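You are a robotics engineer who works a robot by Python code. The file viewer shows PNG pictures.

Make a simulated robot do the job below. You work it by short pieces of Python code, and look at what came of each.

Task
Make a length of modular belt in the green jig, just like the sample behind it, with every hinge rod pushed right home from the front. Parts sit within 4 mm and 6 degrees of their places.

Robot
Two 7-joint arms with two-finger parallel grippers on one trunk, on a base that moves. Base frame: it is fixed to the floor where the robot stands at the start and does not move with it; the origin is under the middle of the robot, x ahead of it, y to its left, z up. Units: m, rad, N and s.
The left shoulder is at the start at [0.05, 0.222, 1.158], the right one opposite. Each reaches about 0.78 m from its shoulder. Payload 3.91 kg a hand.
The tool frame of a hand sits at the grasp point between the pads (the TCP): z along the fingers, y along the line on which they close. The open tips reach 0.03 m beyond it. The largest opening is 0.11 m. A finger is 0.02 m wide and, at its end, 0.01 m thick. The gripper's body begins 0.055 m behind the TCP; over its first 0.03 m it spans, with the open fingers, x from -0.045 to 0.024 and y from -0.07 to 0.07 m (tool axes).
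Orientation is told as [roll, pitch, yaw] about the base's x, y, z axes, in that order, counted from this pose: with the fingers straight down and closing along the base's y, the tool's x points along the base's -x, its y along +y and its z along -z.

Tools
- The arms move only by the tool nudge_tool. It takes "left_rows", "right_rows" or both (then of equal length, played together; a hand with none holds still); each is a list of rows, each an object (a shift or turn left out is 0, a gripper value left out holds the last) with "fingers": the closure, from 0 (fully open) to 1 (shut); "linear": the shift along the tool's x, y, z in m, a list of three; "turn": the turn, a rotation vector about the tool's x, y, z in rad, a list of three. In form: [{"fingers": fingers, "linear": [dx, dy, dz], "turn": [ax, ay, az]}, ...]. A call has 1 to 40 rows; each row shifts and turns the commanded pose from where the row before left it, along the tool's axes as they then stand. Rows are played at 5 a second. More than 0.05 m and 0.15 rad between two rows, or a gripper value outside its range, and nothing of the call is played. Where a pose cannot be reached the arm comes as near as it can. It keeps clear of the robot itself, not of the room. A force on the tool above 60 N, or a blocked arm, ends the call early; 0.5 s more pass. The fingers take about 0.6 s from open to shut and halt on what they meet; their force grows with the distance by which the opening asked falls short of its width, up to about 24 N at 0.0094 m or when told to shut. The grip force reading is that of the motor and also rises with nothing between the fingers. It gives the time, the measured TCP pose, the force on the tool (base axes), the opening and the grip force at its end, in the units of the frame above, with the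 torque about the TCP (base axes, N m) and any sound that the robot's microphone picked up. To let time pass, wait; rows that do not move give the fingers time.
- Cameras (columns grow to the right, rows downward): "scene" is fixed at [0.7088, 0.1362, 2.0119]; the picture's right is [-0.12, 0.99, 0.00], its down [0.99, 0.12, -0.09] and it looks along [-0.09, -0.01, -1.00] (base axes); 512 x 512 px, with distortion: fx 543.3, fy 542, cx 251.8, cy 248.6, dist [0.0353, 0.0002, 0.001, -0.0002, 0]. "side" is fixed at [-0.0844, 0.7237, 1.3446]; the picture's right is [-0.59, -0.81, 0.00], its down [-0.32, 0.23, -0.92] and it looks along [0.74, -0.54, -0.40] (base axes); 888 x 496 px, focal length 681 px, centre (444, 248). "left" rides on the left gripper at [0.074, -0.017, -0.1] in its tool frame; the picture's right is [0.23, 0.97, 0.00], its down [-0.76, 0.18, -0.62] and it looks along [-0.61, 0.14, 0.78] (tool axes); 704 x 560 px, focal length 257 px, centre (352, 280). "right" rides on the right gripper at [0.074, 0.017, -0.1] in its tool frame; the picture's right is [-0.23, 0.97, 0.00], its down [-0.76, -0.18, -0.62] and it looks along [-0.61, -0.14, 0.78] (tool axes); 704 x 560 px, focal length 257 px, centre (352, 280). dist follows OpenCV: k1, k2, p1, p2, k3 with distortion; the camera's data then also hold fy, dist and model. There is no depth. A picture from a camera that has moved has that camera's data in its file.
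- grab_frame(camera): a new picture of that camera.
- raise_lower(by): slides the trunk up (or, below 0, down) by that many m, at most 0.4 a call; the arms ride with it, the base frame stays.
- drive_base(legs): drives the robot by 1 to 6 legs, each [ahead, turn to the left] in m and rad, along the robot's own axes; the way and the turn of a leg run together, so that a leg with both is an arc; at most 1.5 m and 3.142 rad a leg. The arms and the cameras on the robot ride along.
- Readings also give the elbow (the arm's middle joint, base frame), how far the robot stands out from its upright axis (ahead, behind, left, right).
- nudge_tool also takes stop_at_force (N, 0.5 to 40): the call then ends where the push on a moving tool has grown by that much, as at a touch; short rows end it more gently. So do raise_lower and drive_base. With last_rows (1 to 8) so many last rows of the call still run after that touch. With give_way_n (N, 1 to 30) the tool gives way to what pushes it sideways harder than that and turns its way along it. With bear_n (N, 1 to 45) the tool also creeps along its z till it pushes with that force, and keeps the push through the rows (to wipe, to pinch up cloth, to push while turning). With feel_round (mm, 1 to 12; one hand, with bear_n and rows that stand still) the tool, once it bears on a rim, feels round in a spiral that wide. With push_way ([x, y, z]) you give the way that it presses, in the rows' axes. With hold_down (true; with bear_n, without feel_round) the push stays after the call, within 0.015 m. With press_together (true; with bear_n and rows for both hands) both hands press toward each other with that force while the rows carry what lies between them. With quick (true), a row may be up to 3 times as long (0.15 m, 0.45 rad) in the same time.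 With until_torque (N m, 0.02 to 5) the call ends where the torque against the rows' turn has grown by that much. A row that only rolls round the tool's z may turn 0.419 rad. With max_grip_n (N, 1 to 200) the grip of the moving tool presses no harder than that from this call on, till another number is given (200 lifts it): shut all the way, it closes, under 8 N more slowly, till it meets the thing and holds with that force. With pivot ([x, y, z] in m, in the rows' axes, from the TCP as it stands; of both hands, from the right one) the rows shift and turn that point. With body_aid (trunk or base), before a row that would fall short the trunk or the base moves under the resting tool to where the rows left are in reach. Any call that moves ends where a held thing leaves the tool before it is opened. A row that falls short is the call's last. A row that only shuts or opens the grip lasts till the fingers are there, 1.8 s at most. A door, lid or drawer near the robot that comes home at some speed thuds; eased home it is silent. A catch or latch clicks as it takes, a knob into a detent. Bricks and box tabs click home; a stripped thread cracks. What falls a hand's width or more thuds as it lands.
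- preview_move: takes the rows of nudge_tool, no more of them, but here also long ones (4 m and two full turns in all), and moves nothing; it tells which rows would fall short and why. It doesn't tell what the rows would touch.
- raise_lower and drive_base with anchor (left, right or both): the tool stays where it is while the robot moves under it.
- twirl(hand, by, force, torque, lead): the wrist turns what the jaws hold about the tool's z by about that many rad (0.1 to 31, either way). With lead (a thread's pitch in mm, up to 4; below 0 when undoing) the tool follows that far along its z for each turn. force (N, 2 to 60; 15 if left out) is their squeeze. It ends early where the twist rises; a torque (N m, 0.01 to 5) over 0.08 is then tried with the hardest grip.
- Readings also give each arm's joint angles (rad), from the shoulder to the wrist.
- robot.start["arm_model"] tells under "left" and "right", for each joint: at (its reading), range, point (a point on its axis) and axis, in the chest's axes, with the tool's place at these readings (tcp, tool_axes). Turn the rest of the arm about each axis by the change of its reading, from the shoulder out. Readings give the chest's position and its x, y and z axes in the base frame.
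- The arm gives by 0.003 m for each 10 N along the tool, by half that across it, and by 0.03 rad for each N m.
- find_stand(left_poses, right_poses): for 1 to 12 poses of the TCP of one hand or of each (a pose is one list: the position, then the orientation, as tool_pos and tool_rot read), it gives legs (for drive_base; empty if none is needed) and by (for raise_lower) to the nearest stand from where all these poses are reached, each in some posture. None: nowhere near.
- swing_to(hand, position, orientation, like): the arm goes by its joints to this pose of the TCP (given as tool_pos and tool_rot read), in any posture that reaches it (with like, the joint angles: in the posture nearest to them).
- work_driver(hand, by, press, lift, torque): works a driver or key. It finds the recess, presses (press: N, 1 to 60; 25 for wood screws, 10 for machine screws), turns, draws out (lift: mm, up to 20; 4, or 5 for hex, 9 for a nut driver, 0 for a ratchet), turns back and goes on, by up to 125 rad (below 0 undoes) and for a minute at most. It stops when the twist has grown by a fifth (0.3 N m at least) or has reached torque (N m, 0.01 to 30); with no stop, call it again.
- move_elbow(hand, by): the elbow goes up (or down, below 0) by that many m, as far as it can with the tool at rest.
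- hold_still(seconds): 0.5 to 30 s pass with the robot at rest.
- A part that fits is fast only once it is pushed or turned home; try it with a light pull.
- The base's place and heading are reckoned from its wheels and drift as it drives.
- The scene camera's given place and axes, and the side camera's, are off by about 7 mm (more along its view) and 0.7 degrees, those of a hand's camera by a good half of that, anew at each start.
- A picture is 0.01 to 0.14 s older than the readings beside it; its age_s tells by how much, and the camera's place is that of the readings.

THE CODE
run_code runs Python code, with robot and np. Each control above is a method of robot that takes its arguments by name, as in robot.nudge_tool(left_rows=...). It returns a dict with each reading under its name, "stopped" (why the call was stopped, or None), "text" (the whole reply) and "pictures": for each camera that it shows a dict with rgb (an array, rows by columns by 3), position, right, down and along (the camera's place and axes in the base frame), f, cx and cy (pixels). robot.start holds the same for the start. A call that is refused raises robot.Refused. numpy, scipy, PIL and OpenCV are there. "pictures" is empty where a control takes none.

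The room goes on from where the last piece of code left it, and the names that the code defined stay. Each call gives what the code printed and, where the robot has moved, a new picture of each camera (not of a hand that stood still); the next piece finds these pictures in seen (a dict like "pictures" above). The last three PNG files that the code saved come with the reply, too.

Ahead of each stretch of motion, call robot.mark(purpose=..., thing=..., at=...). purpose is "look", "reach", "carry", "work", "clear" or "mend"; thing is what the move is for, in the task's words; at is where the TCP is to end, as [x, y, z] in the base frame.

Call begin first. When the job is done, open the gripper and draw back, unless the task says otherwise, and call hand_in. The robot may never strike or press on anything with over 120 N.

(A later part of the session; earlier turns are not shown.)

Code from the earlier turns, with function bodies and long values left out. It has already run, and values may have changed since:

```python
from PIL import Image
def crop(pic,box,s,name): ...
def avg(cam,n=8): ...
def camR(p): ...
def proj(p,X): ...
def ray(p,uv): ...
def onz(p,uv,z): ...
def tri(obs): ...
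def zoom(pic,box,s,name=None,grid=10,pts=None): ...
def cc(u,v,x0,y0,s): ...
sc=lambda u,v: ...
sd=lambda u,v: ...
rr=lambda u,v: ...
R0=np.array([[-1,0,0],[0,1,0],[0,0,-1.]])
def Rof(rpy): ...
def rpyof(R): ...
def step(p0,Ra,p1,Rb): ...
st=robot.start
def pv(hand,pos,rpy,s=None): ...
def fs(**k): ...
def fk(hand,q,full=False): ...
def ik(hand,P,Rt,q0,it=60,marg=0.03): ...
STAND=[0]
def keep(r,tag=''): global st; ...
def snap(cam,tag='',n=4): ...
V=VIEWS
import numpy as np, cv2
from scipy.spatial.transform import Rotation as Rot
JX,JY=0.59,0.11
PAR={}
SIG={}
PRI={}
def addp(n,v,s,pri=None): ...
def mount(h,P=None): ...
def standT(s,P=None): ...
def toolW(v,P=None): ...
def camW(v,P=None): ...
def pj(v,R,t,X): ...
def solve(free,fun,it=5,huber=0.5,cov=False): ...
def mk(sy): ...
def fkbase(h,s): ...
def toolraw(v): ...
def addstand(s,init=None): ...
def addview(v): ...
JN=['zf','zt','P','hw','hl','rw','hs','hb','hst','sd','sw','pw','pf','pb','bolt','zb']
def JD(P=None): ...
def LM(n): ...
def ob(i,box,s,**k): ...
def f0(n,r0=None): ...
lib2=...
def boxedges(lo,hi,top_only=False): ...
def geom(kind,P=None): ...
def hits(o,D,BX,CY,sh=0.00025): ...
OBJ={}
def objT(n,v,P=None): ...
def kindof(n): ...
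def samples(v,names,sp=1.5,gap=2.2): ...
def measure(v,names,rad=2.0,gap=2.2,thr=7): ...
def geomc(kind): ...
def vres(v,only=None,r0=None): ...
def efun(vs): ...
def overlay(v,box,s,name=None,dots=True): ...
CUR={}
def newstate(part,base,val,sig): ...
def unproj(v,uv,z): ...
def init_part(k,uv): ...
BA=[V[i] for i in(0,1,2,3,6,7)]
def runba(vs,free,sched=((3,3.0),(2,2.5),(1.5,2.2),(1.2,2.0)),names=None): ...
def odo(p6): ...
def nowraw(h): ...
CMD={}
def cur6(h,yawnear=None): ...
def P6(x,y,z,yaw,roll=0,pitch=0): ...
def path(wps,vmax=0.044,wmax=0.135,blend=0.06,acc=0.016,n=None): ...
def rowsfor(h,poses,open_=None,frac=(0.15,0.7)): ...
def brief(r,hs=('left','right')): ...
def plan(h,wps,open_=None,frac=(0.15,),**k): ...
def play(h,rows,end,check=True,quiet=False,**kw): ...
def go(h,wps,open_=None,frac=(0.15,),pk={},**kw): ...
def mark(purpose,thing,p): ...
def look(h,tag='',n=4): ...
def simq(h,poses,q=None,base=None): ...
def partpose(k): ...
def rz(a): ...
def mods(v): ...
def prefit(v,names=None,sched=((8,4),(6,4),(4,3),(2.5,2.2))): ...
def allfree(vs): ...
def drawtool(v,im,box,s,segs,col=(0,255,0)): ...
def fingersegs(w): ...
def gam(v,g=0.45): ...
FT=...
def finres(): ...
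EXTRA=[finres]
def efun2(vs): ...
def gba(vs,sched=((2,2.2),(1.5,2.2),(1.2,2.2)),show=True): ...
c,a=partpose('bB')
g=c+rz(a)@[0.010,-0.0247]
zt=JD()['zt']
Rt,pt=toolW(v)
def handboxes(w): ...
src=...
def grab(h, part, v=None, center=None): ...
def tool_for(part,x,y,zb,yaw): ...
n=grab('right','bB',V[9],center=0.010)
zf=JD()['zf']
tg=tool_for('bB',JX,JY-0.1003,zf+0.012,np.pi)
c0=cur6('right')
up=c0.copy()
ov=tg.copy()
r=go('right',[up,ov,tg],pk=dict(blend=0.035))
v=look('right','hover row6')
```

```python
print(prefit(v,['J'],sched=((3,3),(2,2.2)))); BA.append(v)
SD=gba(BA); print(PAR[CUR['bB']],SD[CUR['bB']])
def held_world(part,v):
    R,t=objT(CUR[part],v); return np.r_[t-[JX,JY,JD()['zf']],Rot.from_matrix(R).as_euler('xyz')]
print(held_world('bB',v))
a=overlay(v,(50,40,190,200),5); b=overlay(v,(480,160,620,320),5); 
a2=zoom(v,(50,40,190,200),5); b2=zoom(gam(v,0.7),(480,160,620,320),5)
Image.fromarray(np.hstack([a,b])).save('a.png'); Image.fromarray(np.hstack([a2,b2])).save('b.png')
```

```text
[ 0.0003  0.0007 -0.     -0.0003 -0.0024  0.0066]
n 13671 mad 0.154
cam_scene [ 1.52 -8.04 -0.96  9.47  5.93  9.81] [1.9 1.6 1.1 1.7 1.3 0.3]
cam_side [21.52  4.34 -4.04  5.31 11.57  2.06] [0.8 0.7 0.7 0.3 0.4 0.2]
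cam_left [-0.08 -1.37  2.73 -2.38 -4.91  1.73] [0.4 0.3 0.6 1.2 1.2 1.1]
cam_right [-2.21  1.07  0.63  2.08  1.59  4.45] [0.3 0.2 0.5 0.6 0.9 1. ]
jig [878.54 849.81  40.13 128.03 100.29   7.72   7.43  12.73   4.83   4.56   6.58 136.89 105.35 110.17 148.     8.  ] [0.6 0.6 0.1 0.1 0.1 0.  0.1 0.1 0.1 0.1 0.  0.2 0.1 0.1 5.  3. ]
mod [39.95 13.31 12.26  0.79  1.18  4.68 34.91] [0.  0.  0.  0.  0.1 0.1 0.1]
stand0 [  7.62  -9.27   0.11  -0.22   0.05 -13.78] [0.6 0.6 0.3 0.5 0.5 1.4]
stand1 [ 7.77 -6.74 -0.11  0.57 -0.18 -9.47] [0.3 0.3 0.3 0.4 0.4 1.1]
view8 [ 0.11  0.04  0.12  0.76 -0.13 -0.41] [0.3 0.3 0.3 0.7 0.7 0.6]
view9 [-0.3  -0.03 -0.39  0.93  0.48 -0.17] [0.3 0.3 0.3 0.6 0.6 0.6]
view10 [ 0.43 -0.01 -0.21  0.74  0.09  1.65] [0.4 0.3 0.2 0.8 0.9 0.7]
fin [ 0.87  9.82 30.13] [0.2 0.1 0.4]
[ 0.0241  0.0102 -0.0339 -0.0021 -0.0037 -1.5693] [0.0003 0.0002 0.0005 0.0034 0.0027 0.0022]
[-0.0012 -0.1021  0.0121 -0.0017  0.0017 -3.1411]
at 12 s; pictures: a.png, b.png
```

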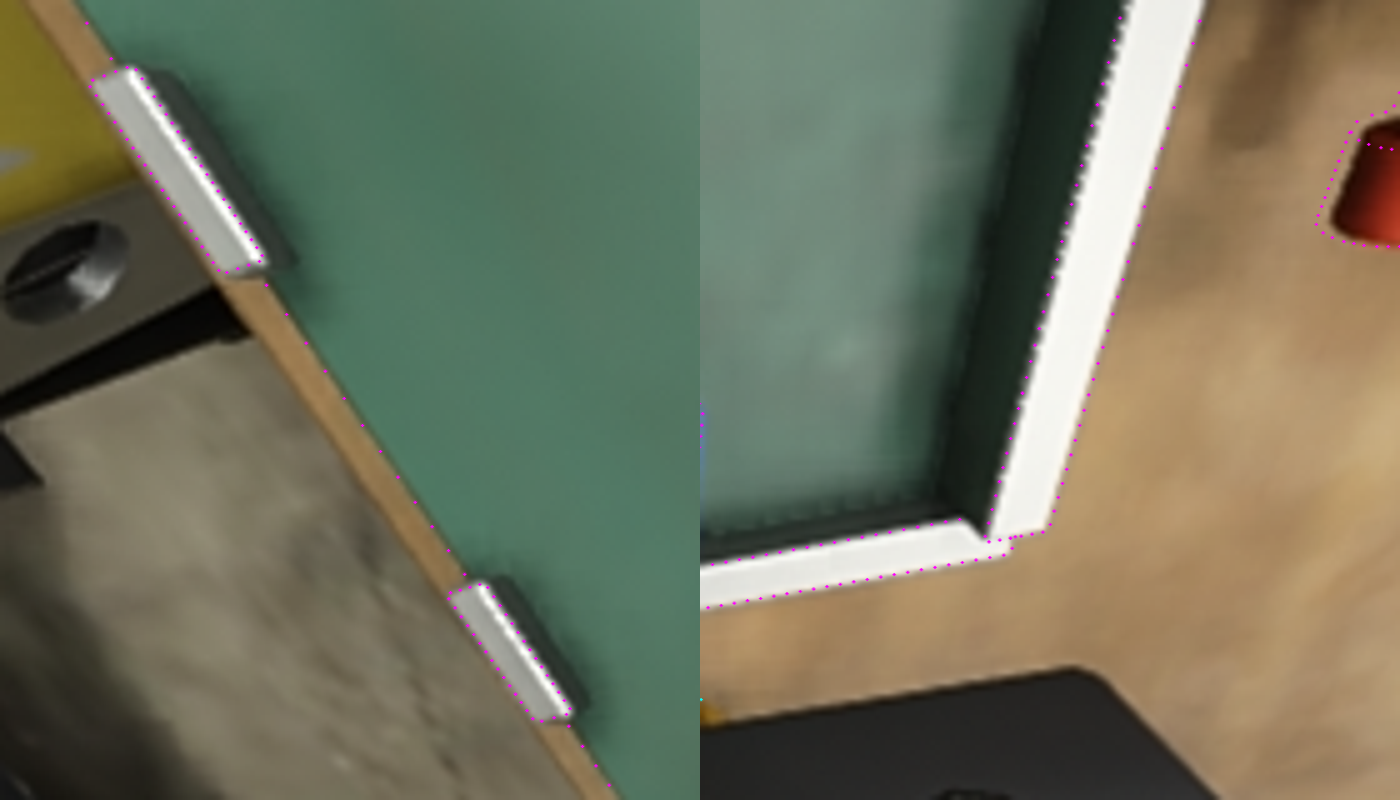

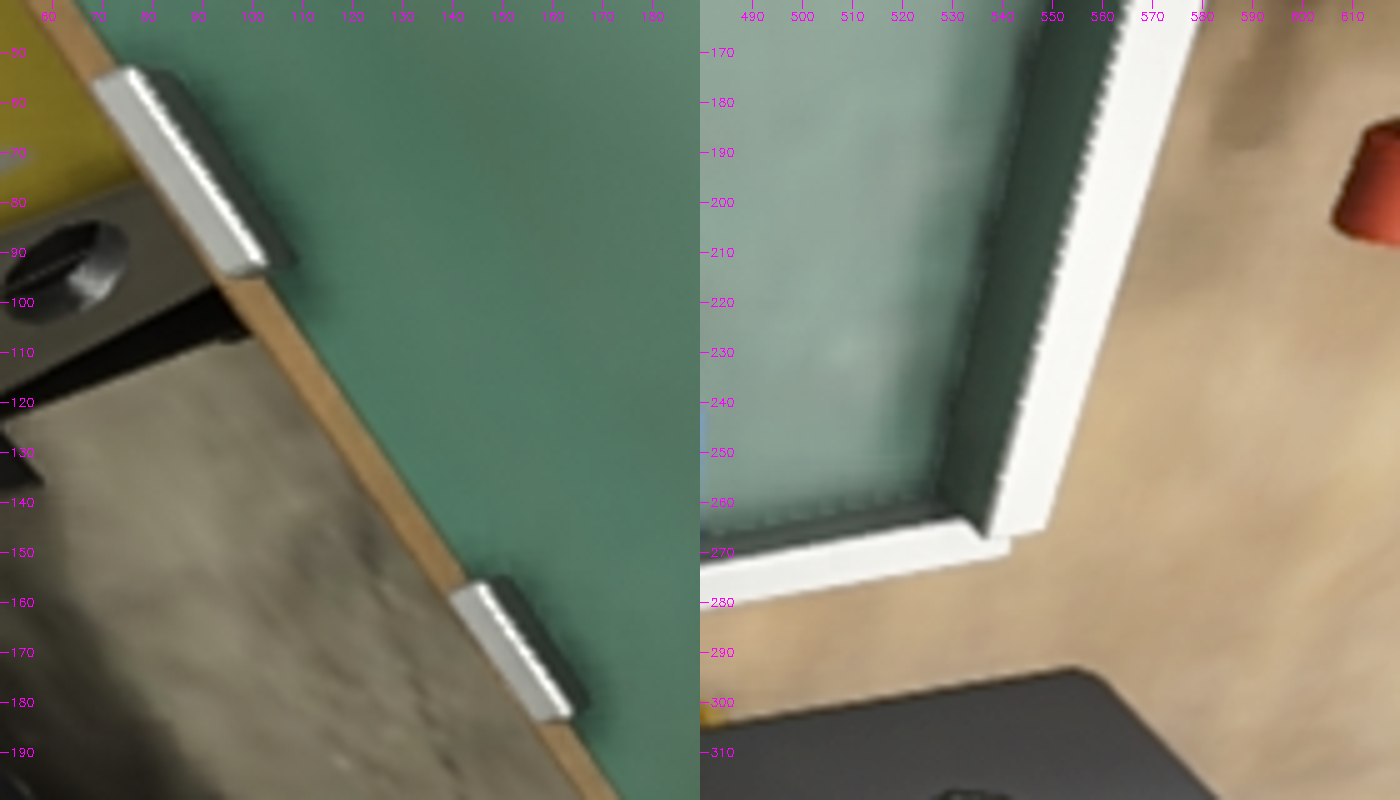

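```python
def corrected(h,part,v,x,y,z,yaw=None):
    """commanded tool pose that puts the held part at jig coordinates x,y,z"""
    hw_=held_world(part,v); yaw=np.round(hw_[5]/np.pi)*np.pi if yaw is None else yaw
    Rt,pt=toolW(v); want=tool_for(part,JX+x,JY+y,JD()['zf']+z,yaw); have=np.r_[pt,rpyof(Rt)]; d=want-have; d[5]=(d[5]+np.pi)%(2*np.pi)-np.pi
    return cur6(h)+d
def fitheld(v,part,extra=(),sched=((3,2.5),(2,2.2),(1.3,2.2))):
    names=[n for n in mods(v)]; free=['view%d'%v['i'],CUR[part]]+[CUR[e] for e in extra]
    for rad,gap in sched:
        measure(v,names,rad,gap); r,SD=solve(free,efun([v]),it=1,huber=0.25*rad)
    print('fit n',len(r),'mad %.2f'%np.median(abs(r)),'view',(PAR[free[0]]*1000).round(1),'held',(PAR[free[1]]*1000).round(1),'\n  at',(held_world(part,v)*1000).round(1))
a=corrected('right','bB',v,0,-0.1003,0.008); b=corrected('right','bB',v,0,-0.1003,-0.0015)
r=go('right',[a,b],pk=dict(vmax=0.003,acc=0.002,blend=0.002),stop_at_force=3)
v=look('right','down row6'); fitheld(v,'bB'); overlay(v,(230,160,580,340),4,'a.png')
```

```text
t 14.1 stop=stopped in row 6 (right hand): the force on the tool changed by as much as was asked; the commanded pose now lies on the row's line, as far along as the tool got
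 right W[0.58   0.0366 0.9141] rpy[ 0.005 -0.003 -1.574] F[-0.4, 0.4, 0.6] T[-0.02, 0.05, 0.03] open 0.0187 grip 24.2 q[ 1.41  0.96 -1.62  2.33 -1.76  1.51  0.24] elbow[ 0.62 -0.24  1.13] 
   right joints allow a turn about the tool's z of: [2.793, -3.142] stopped in row 6 (right hand): the force on the tool changed by as much as was asked; the commanded pose now lies on the row's line, as far along as the tool got
fit n 711 mad 0.17 view [ 0.5 -1.  -0.5 -0.3 -0.5 -0.1] held [   24.2    10.2   -34.     -3.9    -5.5 -1567.1] 
  at [    0.8   -98.8     1.2    -0.3    -0.  -3141.2]
at 14 s; pictures: scene, right, side, a.png
```

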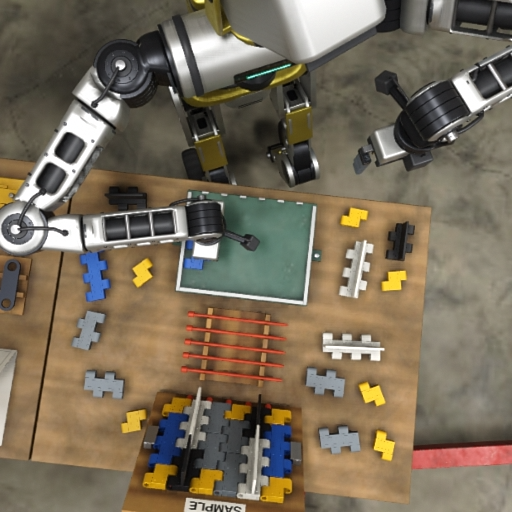

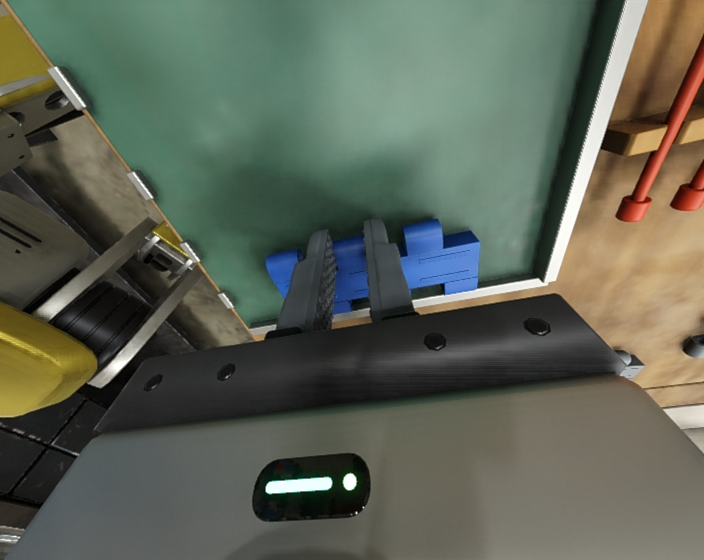

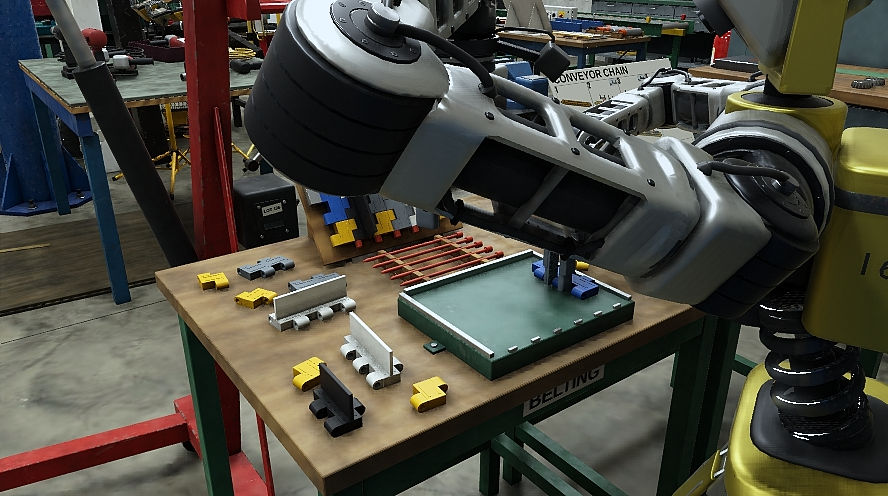

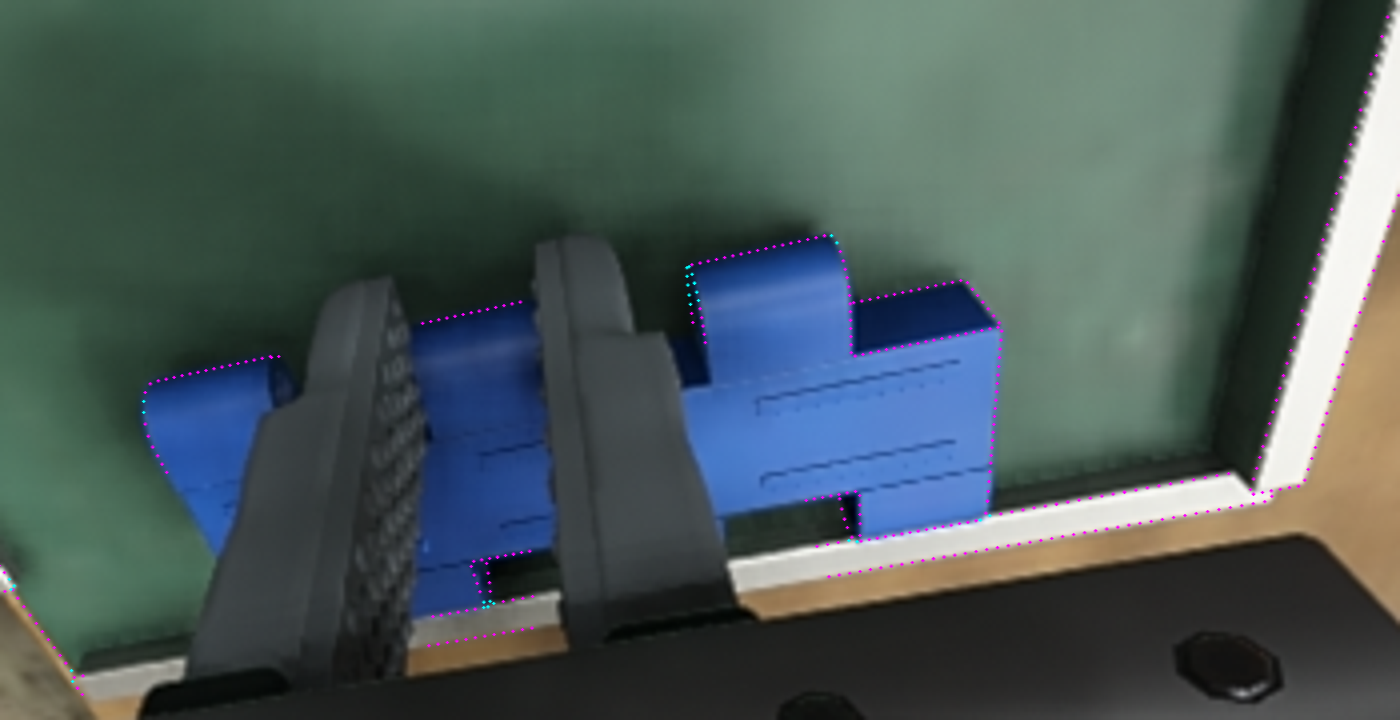

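```python
def play(h,rows,end,check=True,quiet=False,**kw):
    if check:
        t=robot.preview_move(**{h+'_rows':rows})['text']
        if 'every row is in reach' not in t: raise RuntimeError(t)
    p,R=CMD.get(h) or nowraw(h)
    r=keep(robot.nudge_tool(**{h+'_rows':rows},**kw)); CMD[h]=end
    if r['stopped']:
        import re
        m=re.search(r'row (\d+)',r['stopped']); k=int(m.group(1)) if m else len(rows); ps=[(p,R)]
        for row in rows[:k]:
            p=p+R@np.array(row.get('linear',[0,0,0])); R=R@Rot.from_rotvec(row.get('turn',[0,0,0])).as_matrix(); ps.append((p,R))
        a,b=ps[-2][0],ps[-1][0]; d=b-a; L=np.linalg.norm(d)
        CMD[h]=(a+d/L*((nowraw(h)[0]-a)@d/L),ps[-1][1]) if L>1e-6 and 'line' in r['stopped'] else None
    if not quiet: brief(r,[h]); print('   err',(1000*(nowraw(h)[0]-CMD[h][0])).round(1) if CMD[h] else None)
    return r
def go(h,wps,open_=None,frac=(0.15,),pk={},settle=0,**kw):
    rows,end=plan(h,wps,open_,frac,**pk); return play(h,rows+[{}]*settle,end,**kw)
p,R=odo(b); p[2]=st['right_tool_pos'][2]; CMD['right']=(p,R)
BA.append(v)
t=cur6('right')+[-0.0007,-0.0015,0,0,0,0]
r=go('right',[t],pk=dict(vmax=0.001,acc=0.001),settle=1)
v=look('right','slid row6'); fitheld(v,'bB')
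```

```text
t 15.0 stop=None
 right W[0.5809 0.0357 0.9134] rpy[ 0.008  0.001 -1.572] F[-0.1, 0.0, -1.1] T[0.0, 0.0, 0.05] open 0.0187 grip 24.1 q[ 1.41  0.96 -1.62  2.34 -1.76  1.51  0.24] elbow[ 0.62 -0.24  1.13] 
   right joints allow a turn about the tool's z of: [2.793, -3.142]
   err [ 0.4  0.7 -0.7]
fit n 718 mad 0.17 view [-0.2 -0.6  0.4 -2.2 -0.3 -2.5] held [   24.3    10.2   -34.     -1.9    -5.5 -1567.2] 
  at [   0.8 -100.     1.7   -0.     2.6 3141.5]
at 15 s; pictures: scene, side
```

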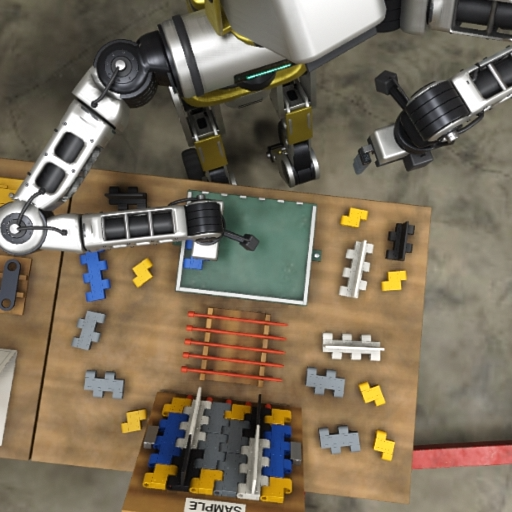

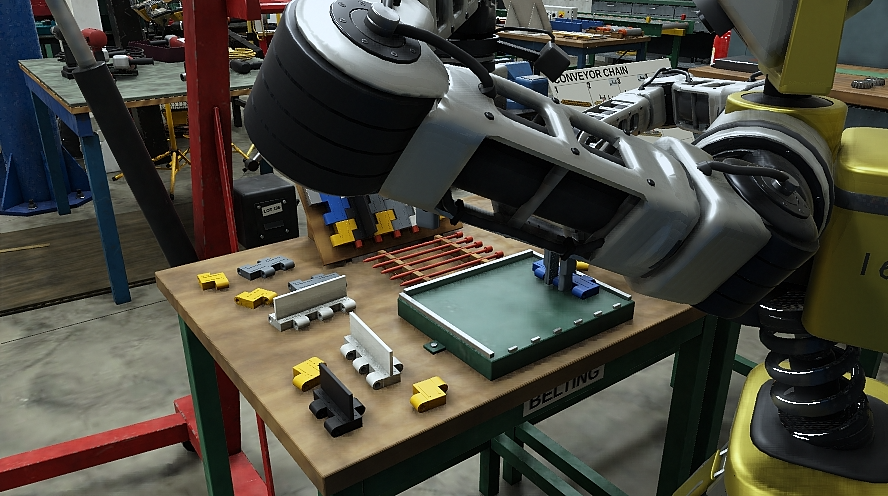

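```python
BA.append(v)
TOUCH=[('o_bB_1',V[11],0.0002)]
def touchres():
    return np.array([(objT(n,vv)[1][2]-JD()['zf']-z)/0.0003*0.6 for n,vv,z in TOUCH]*3)
EXTRA=[finres,touchres]
SD=gba(BA); print(PAR[CUR['bB']]*1000)
for i in(10,11,12): print(held_world('bB',V[i])*1000)
def resplot(v,box,s,name):
    im=zoom(v,box,s,grid=0); M=v['M']; r=vres(v)/M['w']
    for m,n,e in zip(M['m'],M['nr'],r):
        a=(m-box[:2]+.5)*s; b=a+n*e*s*6
        cv2.line(im,tuple(a.astype(int)),tuple(b.astype(int)),(255,0,255),1)
    Image.fromarray(im).save(name)
resplot(V[12],np.array((0,0,704,360)),2.2,'a.png')
```

```text
n 15086 mad 0.163
cam_scene [ 2.23 -7.91 -1.07 10.12  5.89  9.79] [1.9 1.6 1.1 1.6 1.3 0.3]
cam_side [21.41  4.26 -4.04  5.3  11.51  2.06] [0.8 0.7 0.7 0.3 0.4 0.2]
cam_left [-0.14 -1.3   2.94 -2.97 -5.2   1.97] [0.3 0.3 0.6 1.2 1.2 1.1]
cam_right [-2.32  1.1   0.73  1.68  1.72  5.25] [0.2 0.2 0.5 0.5 0.8 1. ]
jig [878.63 849.79  40.08 128.09 100.48   7.52   7.34  12.45   4.75   4.63   6.57 136.88 105.45 110.15 148.     8.  ] [0.6 0.6 0.1 0.1 0.1 0.  0.1 0.1 0.1 0.  0.  0.2 0.1 0.1 5.  3. ]
mod [39.95 13.32 12.26  0.78  1.19  4.68 34.91] [0.  0.  0.  0.  0.1 0.1 0.1]
stand0 [  7.3   -9.27   0.08  -0.25   0.08 -13.16] [0.6 0.6 0.3 0.5 0.5 1.4]
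stand1 [ 7.54 -6.97 -0.08  0.23 -0.16 -9.21] [0.2 0.2 0.3 0.4 0.4 1.1]
view10 [ 0.38  0.43 -0.14  1.05  0.13  2.45] [0.3 0.3 0.2 0.7 0.8 0.6]
view11 [ 0.41 -0.53 -0.43  0.43 -0.43  0.4 ] [0.3 0.3 0.2 0.7 0.8 0.6]
view12 [-0.29 -0.17  0.46 -1.68 -0.16 -1.76] [0.3 0.3 0.2 0.7 0.8 0.6]
fin [ 0.77  9.79 30.11] [0.2 0.1 0.4]
[   24.3335    10.2634   -34.0083    -0.7328    -4.5311 -1569.0143]
[   -1.4377  -102.1594    12.1053    -0.2784     0.7748 -3139.8193]
[   0.5379  -98.6021    1.1631    2.4076    0.9089 3140.8998]
[   0.5699  -99.787     1.6394    0.9165    3.4475 3140.6284]
at 15 s; pictures: a.png
```

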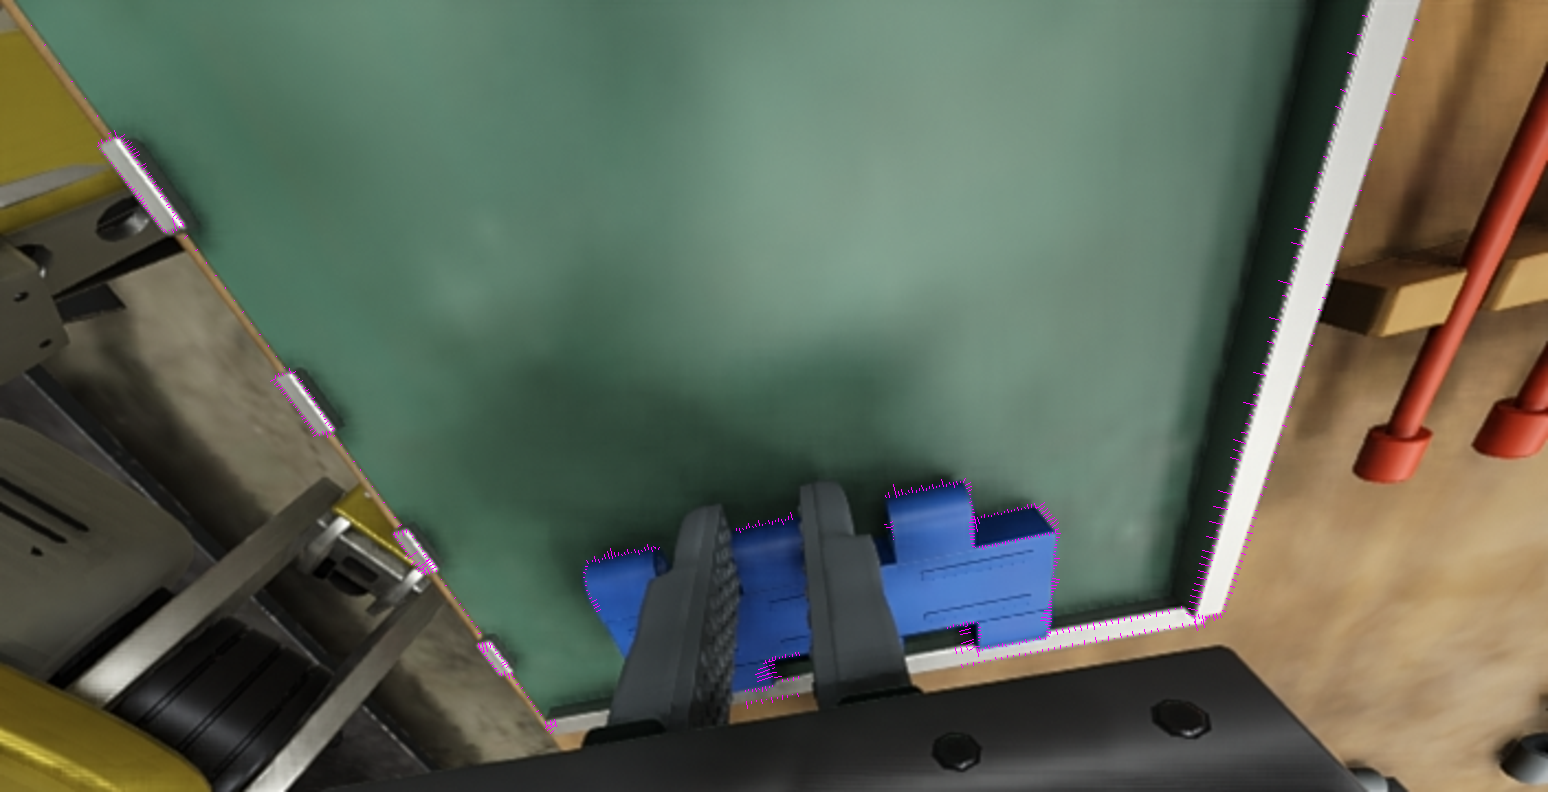

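```python
JN.append('pv'); 
for D_,x in((PAR,0.001),(PRI,0.001),(SIG,0.001)): D_['jig']=np.r_[D_['jig'],x]
PAR['jig'][0]+=0.001; PAR['jig'][6:9]-=0.001
src=lib2[lib2.index('def geom'):lib2.index('def hits')].replace("(j['pb'],j['pw'],zf))","(j['pb'],j['pw'],zf-j['pv']))"); exec(src)
SD=gba(BA,sched=((1.5,2.2),(1.2,2.2))); print(held_world('bB',V[12])*1000)
t=cur6('right')+[-0.0007,-0.0006,-0.0003,0,0,0]
r=go('right',[t],pk=dict(vmax=0.001,acc=0.001),settle=1)
v=look('right','slid row6'); fitheld(v,'bB')
```

```text
n 15073 mad 0.162
cam_scene [ 2.26 -8.05 -1.09 10.13  6.01  9.7 ] [1.9 1.6 1.1 1.6 1.3 0.3]
cam_side [21.33  4.22 -4.06  5.31 11.43  2.04] [0.8 0.7 0.7 0.3 0.4 0.2]
cam_left [-0.14 -1.29  2.95 -2.97 -5.21  1.96] [0.3 0.3 0.6 1.2 1.2 1.1]
cam_right [-2.32  1.1   0.75  1.65  1.71  5.25] [0.2 0.2 0.5 0.5 0.8 1. ]
jig [879.61 849.77  40.08 128.09 100.48   7.52   6.34  11.45   3.76   4.63   6.57 136.88 105.47 110.16 148.     8.     1.  ] [0.6 0.6 0.1 0.1 0.1 0.  0.2 0.2 0.2 0.  0.  0.2 0.1 0.1 5.  3.  0.2]
mod [39.95 13.32 12.26  0.78  1.19  4.68 34.91] [0.  0.  0.  0.  0.1 0.1 0.1]
stand0 [  7.28  -9.26   0.08  -0.25   0.08 -13.09] [0.6 0.6 0.3 0.5 0.5 1.4]
stand1 [ 7.53 -6.96 -0.08  0.23 -0.16 -9.14] [0.2 0.2 0.3 0.4 0.4 1.1]
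view10 [ 0.38  0.44 -0.13  1.05  0.11  2.44] [0.3 0.3 0.2 0.7 0.8 0.6]
view11 [ 0.41 -0.53 -0.43  0.39 -0.43  0.39] [0.3 0.3 0.2 0.7 0.8 0.6]
view12 [-0.28 -0.17  0.46 -1.67 -0.15 -1.76] [0.3 0.3 0.2 0.7 0.8 0.6]
fin [ 0.76  9.79 30.11] [0.2 0.1 0.4]
[   0.5745  -99.7649    0.6674    0.7037    3.4536 3140.6534]
t 15.7 stop=None
 right W[0.578  0.0344 0.9151] rpy[ 0.006 -0.004 -1.573] F[-0.7, -0.4, -0.4] T[0.0, 0.02, -0.03] open 0.0187 grip 23.5 q[ 1.41  0.96 -1.62  2.34 -1.77  1.51  0.24] elbow[ 0.62 -0.24  1.13] 
   right joints allow a turn about the tool's z of: [2.793, -3.142]
   err [-1.6  0.2  1.2]
fit n 722 mad 0.17 view [ 0.6  0.2 -1.   0.1 -0.3 -0.5] held [   24.4    10.3   -34.     -1.5    -4.8 -1567.8] 
  at [   -0.8  -100.3     0.2     1.4     1.7 -3141.1]
at 16 s; pictures: scene, side
```

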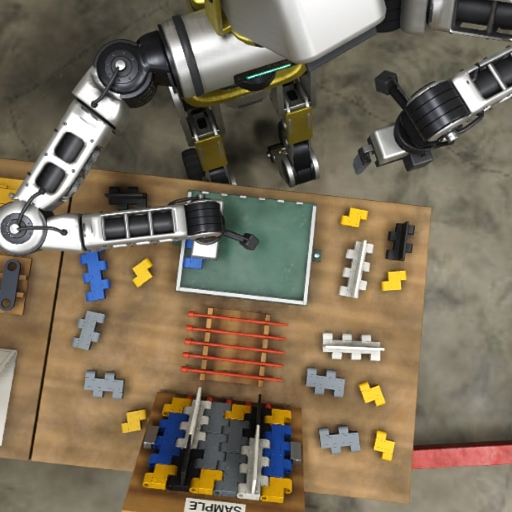

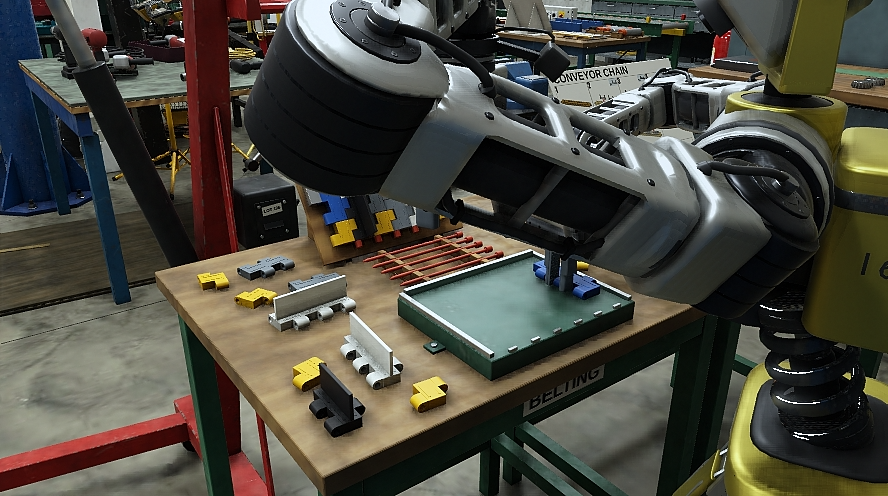

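```python
BA.append(v)
Rs,ts=standT(1)
for i in range(8,14):
    vv=V[i]; s=vv['st']; P,Rf=fkbase('right',s); Rt,pt=toolW(vv); Rr,pr=toolraw(vv)
    Pc,Rc_=fk('right',s['right_joint angles'])
    print(i,s['right_joint angles'],s['chest position'],np.array(s['chest axes'])[2],'\n   vis',(pt*1000).round(1),(rpyof(Rt)*1000).round(1),'fk-vis',((Rs@P+ts-pt)*1000).round(1),((rpyof(Rs@Rf)-rpyof(Rt))*1000).round(1),'fk chest',(Pc*1000).round(1))
```

```text
8 [1.468, 1.223, -1.571, 1.696, -1.618, 1.475, -2.321] [0.218, 0.0736, 1.1566] [-0.0001  0.      1.    ] 
   vis [779.3 -98.6 926.8] [ 3.1 -3.9 81.4] fk-vis [-0.9  0.8  0.1] [ 0.2  0.7 -0.7] fk chest [ 434.4 -381.4 -229.6]
9 [1.382, 1.204, -1.6, 1.674, -1.662, 1.37, -2.318] [0.2181, 0.0736, 1.1566] [0. 0. 1.] 
   vis [778.1 -98.  884.3] [ 2.9 -3.7 81.6] fk-vis [-1.1  0.9 -0. ] [-0.7 -0.   1. ] fk chest [ 433.2 -380.2 -272.2]
10 [1.438, 0.976, -1.606, 2.356, -1.731, 1.525, 0.243] [0.2191, 0.0735, 1.1563] [0. 0. 1.] 
   vis [578.1  32.2 924.7] [    5.3    -0.4 -1570.7] fk-vis [-0.1  0.2 -0.8] [ 0.3 -1.9 -2.4] fk chest [ 304.8 -179.5 -232.3]
11 [1.414, 0.958, -1.62, 2.332, -1.763, 1.51, 0.239] [0.219, 0.0735, 1.1563] [0. 0. 1.] 
   vis [580.2  35.9 913.7] [    5.4    -3.2 -1573.2] fk-vis [ 0.2  0.6 -0.3] [-0.2 -0.2  1.3] fk chest [ 308.7 -176.8 -242.8]
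12 [1.412, 0.965, -1.62, 2.337, -1.765, 1.51, 0.237] [0.2191, 0.0735, 1.1563] [0. 0. 1.] 
   vis [580.1  34.6 914.2] [    8.     -1.6 -1573.5] fk-vis [-0.1 -0.1 -1.1] [-2.7 -2.3  1.7] fk chest [ 307.5 -178.4 -243.1]
13 [1.412, 0.965, -1.62, 2.34, -1.766, 1.51, 0.243] [0.2191, 0.0735, 1.1563] [0. 0. 1.] 
   vis [578.8  34.2 913.7] [    6.4    -2.9 -1573.4] fk-vis [ 0.5  0.3 -0.5] [-0.5 -0.3 -1.4] fk chest [ 306.9 -178.1 -243. ]
at 16 s; pictures: none, as the robot has not moved
```

```python
for i in (10,11,12,13):
    vv=V[i]; n='view%d'%i; s=SIG[n].copy(); old=PAR[n].copy()
    for sg in ([.003]*3+[.01]*3,):
        SIG[n][:]=sg
        for rad in(2,1.5,1.2):
            measure(vv,['J'],rad,2.2); r,SDv=solve([n],efun([vv]),it=1,huber=0.25*rad)
        print(i,(held_world('bB',vv)*1000).round(2),(SDv[n]*1000).round(2),np.median(abs(r)).round(3),vv['age_s'])
    SIG[n][:]=s; PAR[n][:]=old
ims=[zoom(V[i],(500,230,580,310),5) for i in(11,12,13)]; ims2=[zoom(V[i],(190,250,270,330),5) for i in(11,12,13)]
Image.fromarray(np.vstack([np.hstack(ims),np.hstack(ims2)])).save('a.png')
```

```text
10 [   -1.42  -102.06    11.19     0.27     2.15 -3136.76] [0.15 0.1  0.05 0.88 1.34 0.59] 0.189 0.089
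11 [    0.5    -98.72     0.13     1.11     1.41 -3141.  ] [0.12 0.08 0.04 0.75 1.11 0.57] 0.193 0.088
12 [    0.58   -99.85     0.69     1.14     2.99 -3141.24] [0.12 0.08 0.04 0.73 1.11 0.52] 0.181 0.099
13 [   -0.78  -100.36     0.16     0.84     1.64 -3141.51] [0.12 0.08 0.04 0.76 1.12 0.55] 0.187 0.097
at 16 s; pictures: a.png
```

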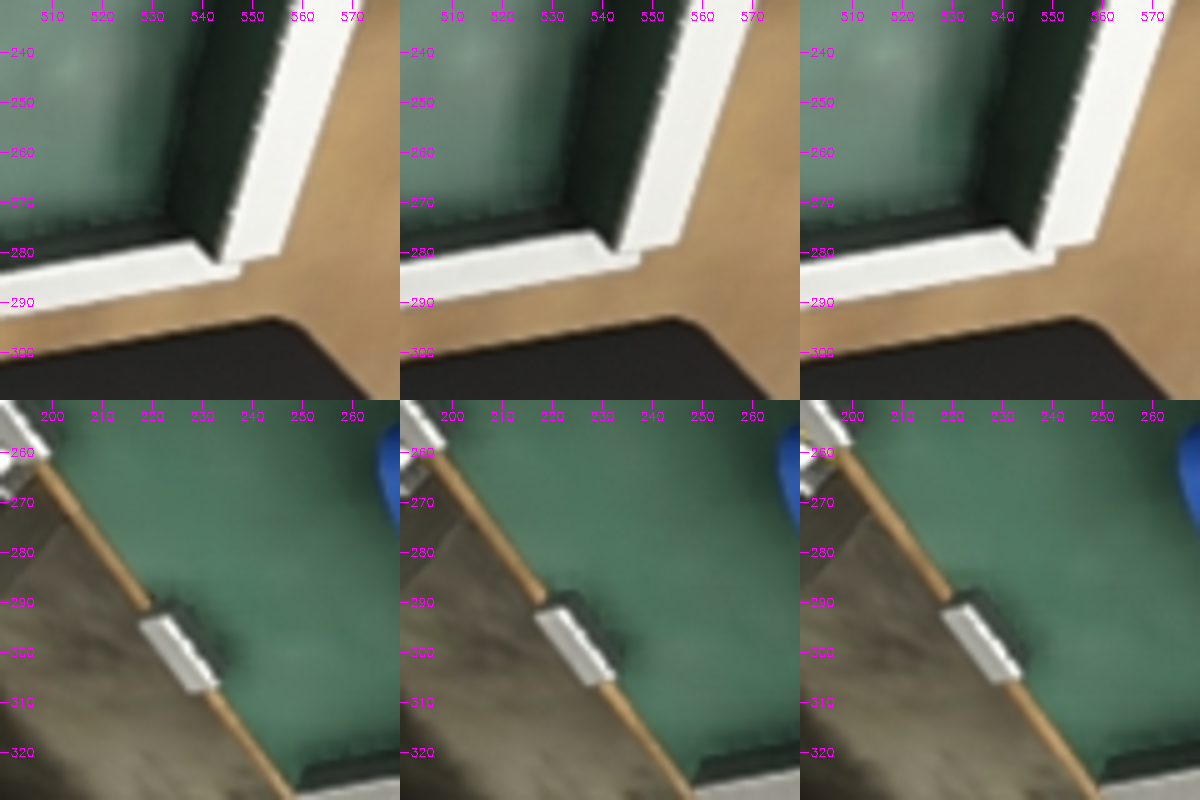

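```python
r=keep(robot.hold_still(seconds=1.0)); brief(r,['right'])
v=look('right','settle'); fitheld(v,'bB')
```

```text
t 16.7 stop=None
 right W[0.5781 0.0346 0.9151] rpy[ 0.006 -0.002 -1.573] F[0.1, 0.2, -0.5] T[0.03, 0.01, -0.01] open 0.0187 grip 24.2 q[ 1.41  0.96 -1.62  2.34 -1.77  1.51  0.24] elbow[ 0.62 -0.24  1.13]
fit n 723 mad 0.18 view [ 0.6  0.1 -0.9 -0.7 -0.3 -0.7] held [   24.4    10.3   -34.     -1.4    -5.2 -1568.1] 
  at [  -0.7 -100.2    0.2    0.7    1.4 3141.6]
at 17 s; pictures: scene, side
```

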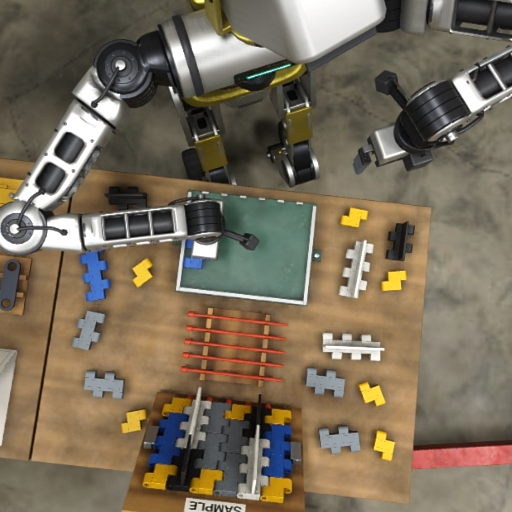

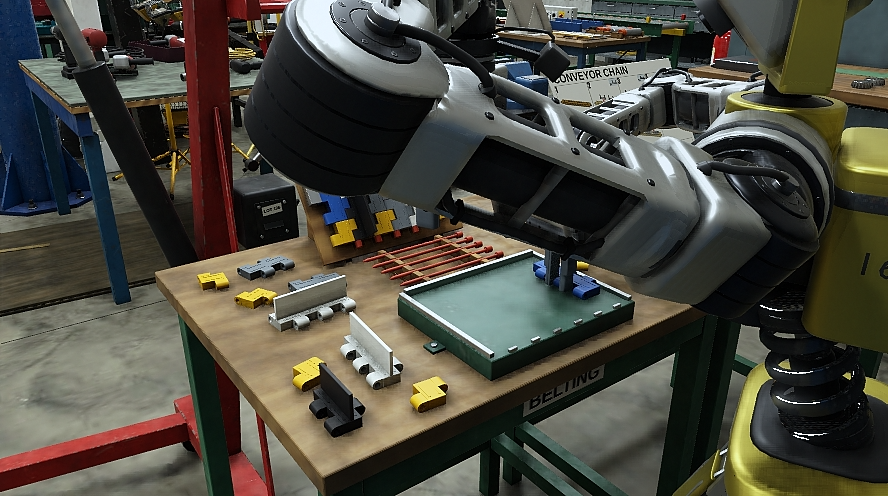

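```python
t=cur6('right')+[0.0006,-0.0001,0,0,0,0]
r=go('right',[t],pk=dict(vmax=0.001,acc=0.001))
v=look('right','slid row6'); fitheld(v,'bB')
```

```text
t 17.2 stop=None
 right W[0.5794 0.0344 0.9155] rpy[ 0.006 -0.002 -1.573] F[0.3, 0.7, -0.7] T[-0.03, 0.01, 0.02] open 0.0187 grip 24.2 q[ 1.41  0.96 -1.62  2.34 -1.76  1.51  0.24] elbow[ 0.62 -0.24  1.13] 
   right joints allow a turn about the tool's z of: [2.793, -3.142]
   err [-0.8  0.3  1.6]
fit n 722 mad 0.18 view [-0.   0.4 -0.8 -0.3 -0.  -0.1] held [   24.4    10.3   -34.     -1.8    -5.1 -1567.8] 
  at [    0.   -100.      0.8     0.3     1.3 -3141.1]
at 17 s; pictures: scene, side
```

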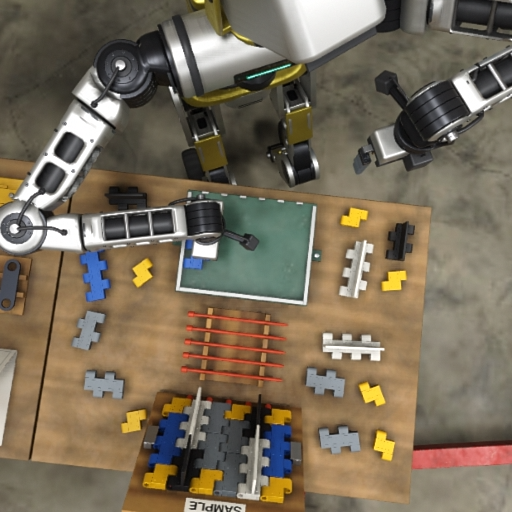

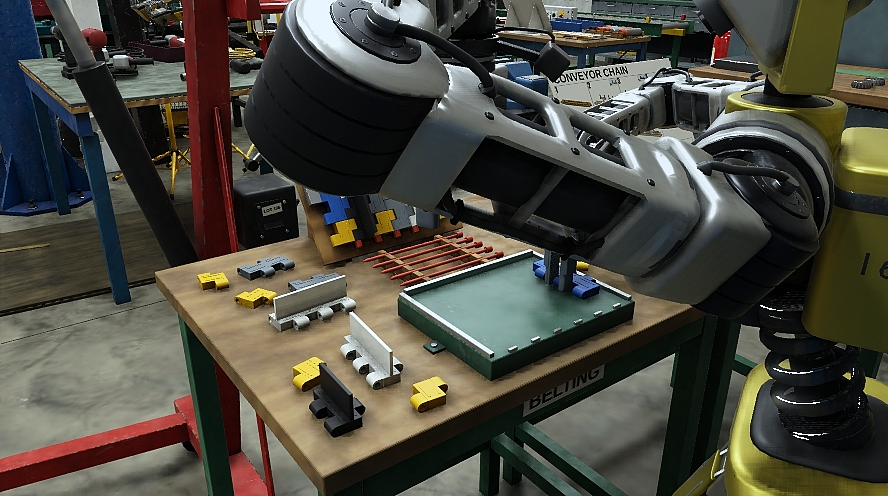

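```python
def release(h,part,v,w,rows=1):
    hw_=held_world(part,v)
    r=keep(robot.nudge_tool(**{h+'_rows':[dict(fingers=float(1-w/0.11))]*rows})); brief(r,[h])
    return newstate(part,'j',[JX+hw_[0],JY+hw_[1],0,0,0,hw_[5]],[.002,.002,0,0,0,.03])
def jigpos(part):
    c=PAR[CUR[part]]; return np.r_[(c[:2]-[JX,JY])*1000,c[2]*1000,np.degrees(c[3:5]),np.degrees((c[5]+np.pi/2)%np.pi-np.pi/2)].round(2)
def fitview(v,parts=(),sched=((3,2.5),(2,2.2),(1.3,2.2))):
    free=['view%d'%v['i']]+[CUR[e] for e in parts]
    for rad,gap in sched:
        measure(v,mods(v),rad,gap); r,SD=solve(free,efun([v]),it=1,huber=0.25*rad)
    print('fit n',len(r),'mad %.2f'%np.median(abs(r)),'view',(PAR[free[0]]*1000).round(1))
    for e in parts: print('  ',e,jigpos(e),'sd',(SD[CUR[e]]*1000).round(2),'n',len(v['M']['grp'].get(CUR[e],[])))
c0=cur6('right'); mark('clear','blue module',c0+[0,0,0.04,0,0,0])
release('right','bB',v,0.029)
v=look('right','released bB'); fitview(v,['bB']); BA.append(v)
c,a=partpose('bA'); g=c+rz(a)@[0.010,-0.0247]
mark('reach','second blue module',P6(*g,0.882,0))
r=go('right',[c0+[0,0,0.05,0,0,0],P6(*g,0.955,a-np.pi/2),P6(*g,0.905,a-np.pi/2)],pk=dict(blend=0.03))
v=look('right','hover bA'); prefit(v,sched=((4,3),(2.5,2.2))); fitview(v,['bA']); overlay(v,(0,0,704,400),2,'a.png')
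```

```text
t 17.8 stop=None
 right W[0.5796 0.0344 0.9156] rpy[ 0.007 -0.003 -1.572] F[0.5, -0.2, 0.6] T[0.01, 0.02, -0.02] open 0.0288 grip 0.0 q[ 1.41  0.96 -1.62  2.34 -1.76  1.51  0.24] elbow[ 0.62 -0.24  1.13] 
   right joints allow a turn about the tool's z of: [2.793, -3.142]
fit n 726 mad 0.18 view [ 0.1  0.5 -0.6  0.2 -0.2 -0.9]
   bB [   0.42 -100.02    0.      0.      0.     -0.1 ] sd [0.07 0.07 0.   0.   0.   1.18] n 271
t 20.5 stop=None
 right W[ 0.6931 -0.2249  0.9031] rpy[ 0.003  0.003 -1.278] F[-1.3, 0.3, 0.7] T[-0.01, 0.0, 0.0] open 0.0288 grip 0.0 q[ 1.35  1.71 -1.58  1.99 -1.64  1.34 -1.16] elbow[ 0.46 -0.39  1.16] 
   right joints allow a turn about the tool's z of: [4.014, -1.745]
   err [-1.5 -1.3 -1.9]
fit n 821 mad 0.16 view [-0.6 -0.3  0.7 -0.   0.4 -0.1]
   bA [  87.18 -312.66    0.      0.      0.     17.07] sd [0.11 0.24 0.   0.   0.   4.86] n 112
at 21 s; pictures: scene, right, side, a.png
```

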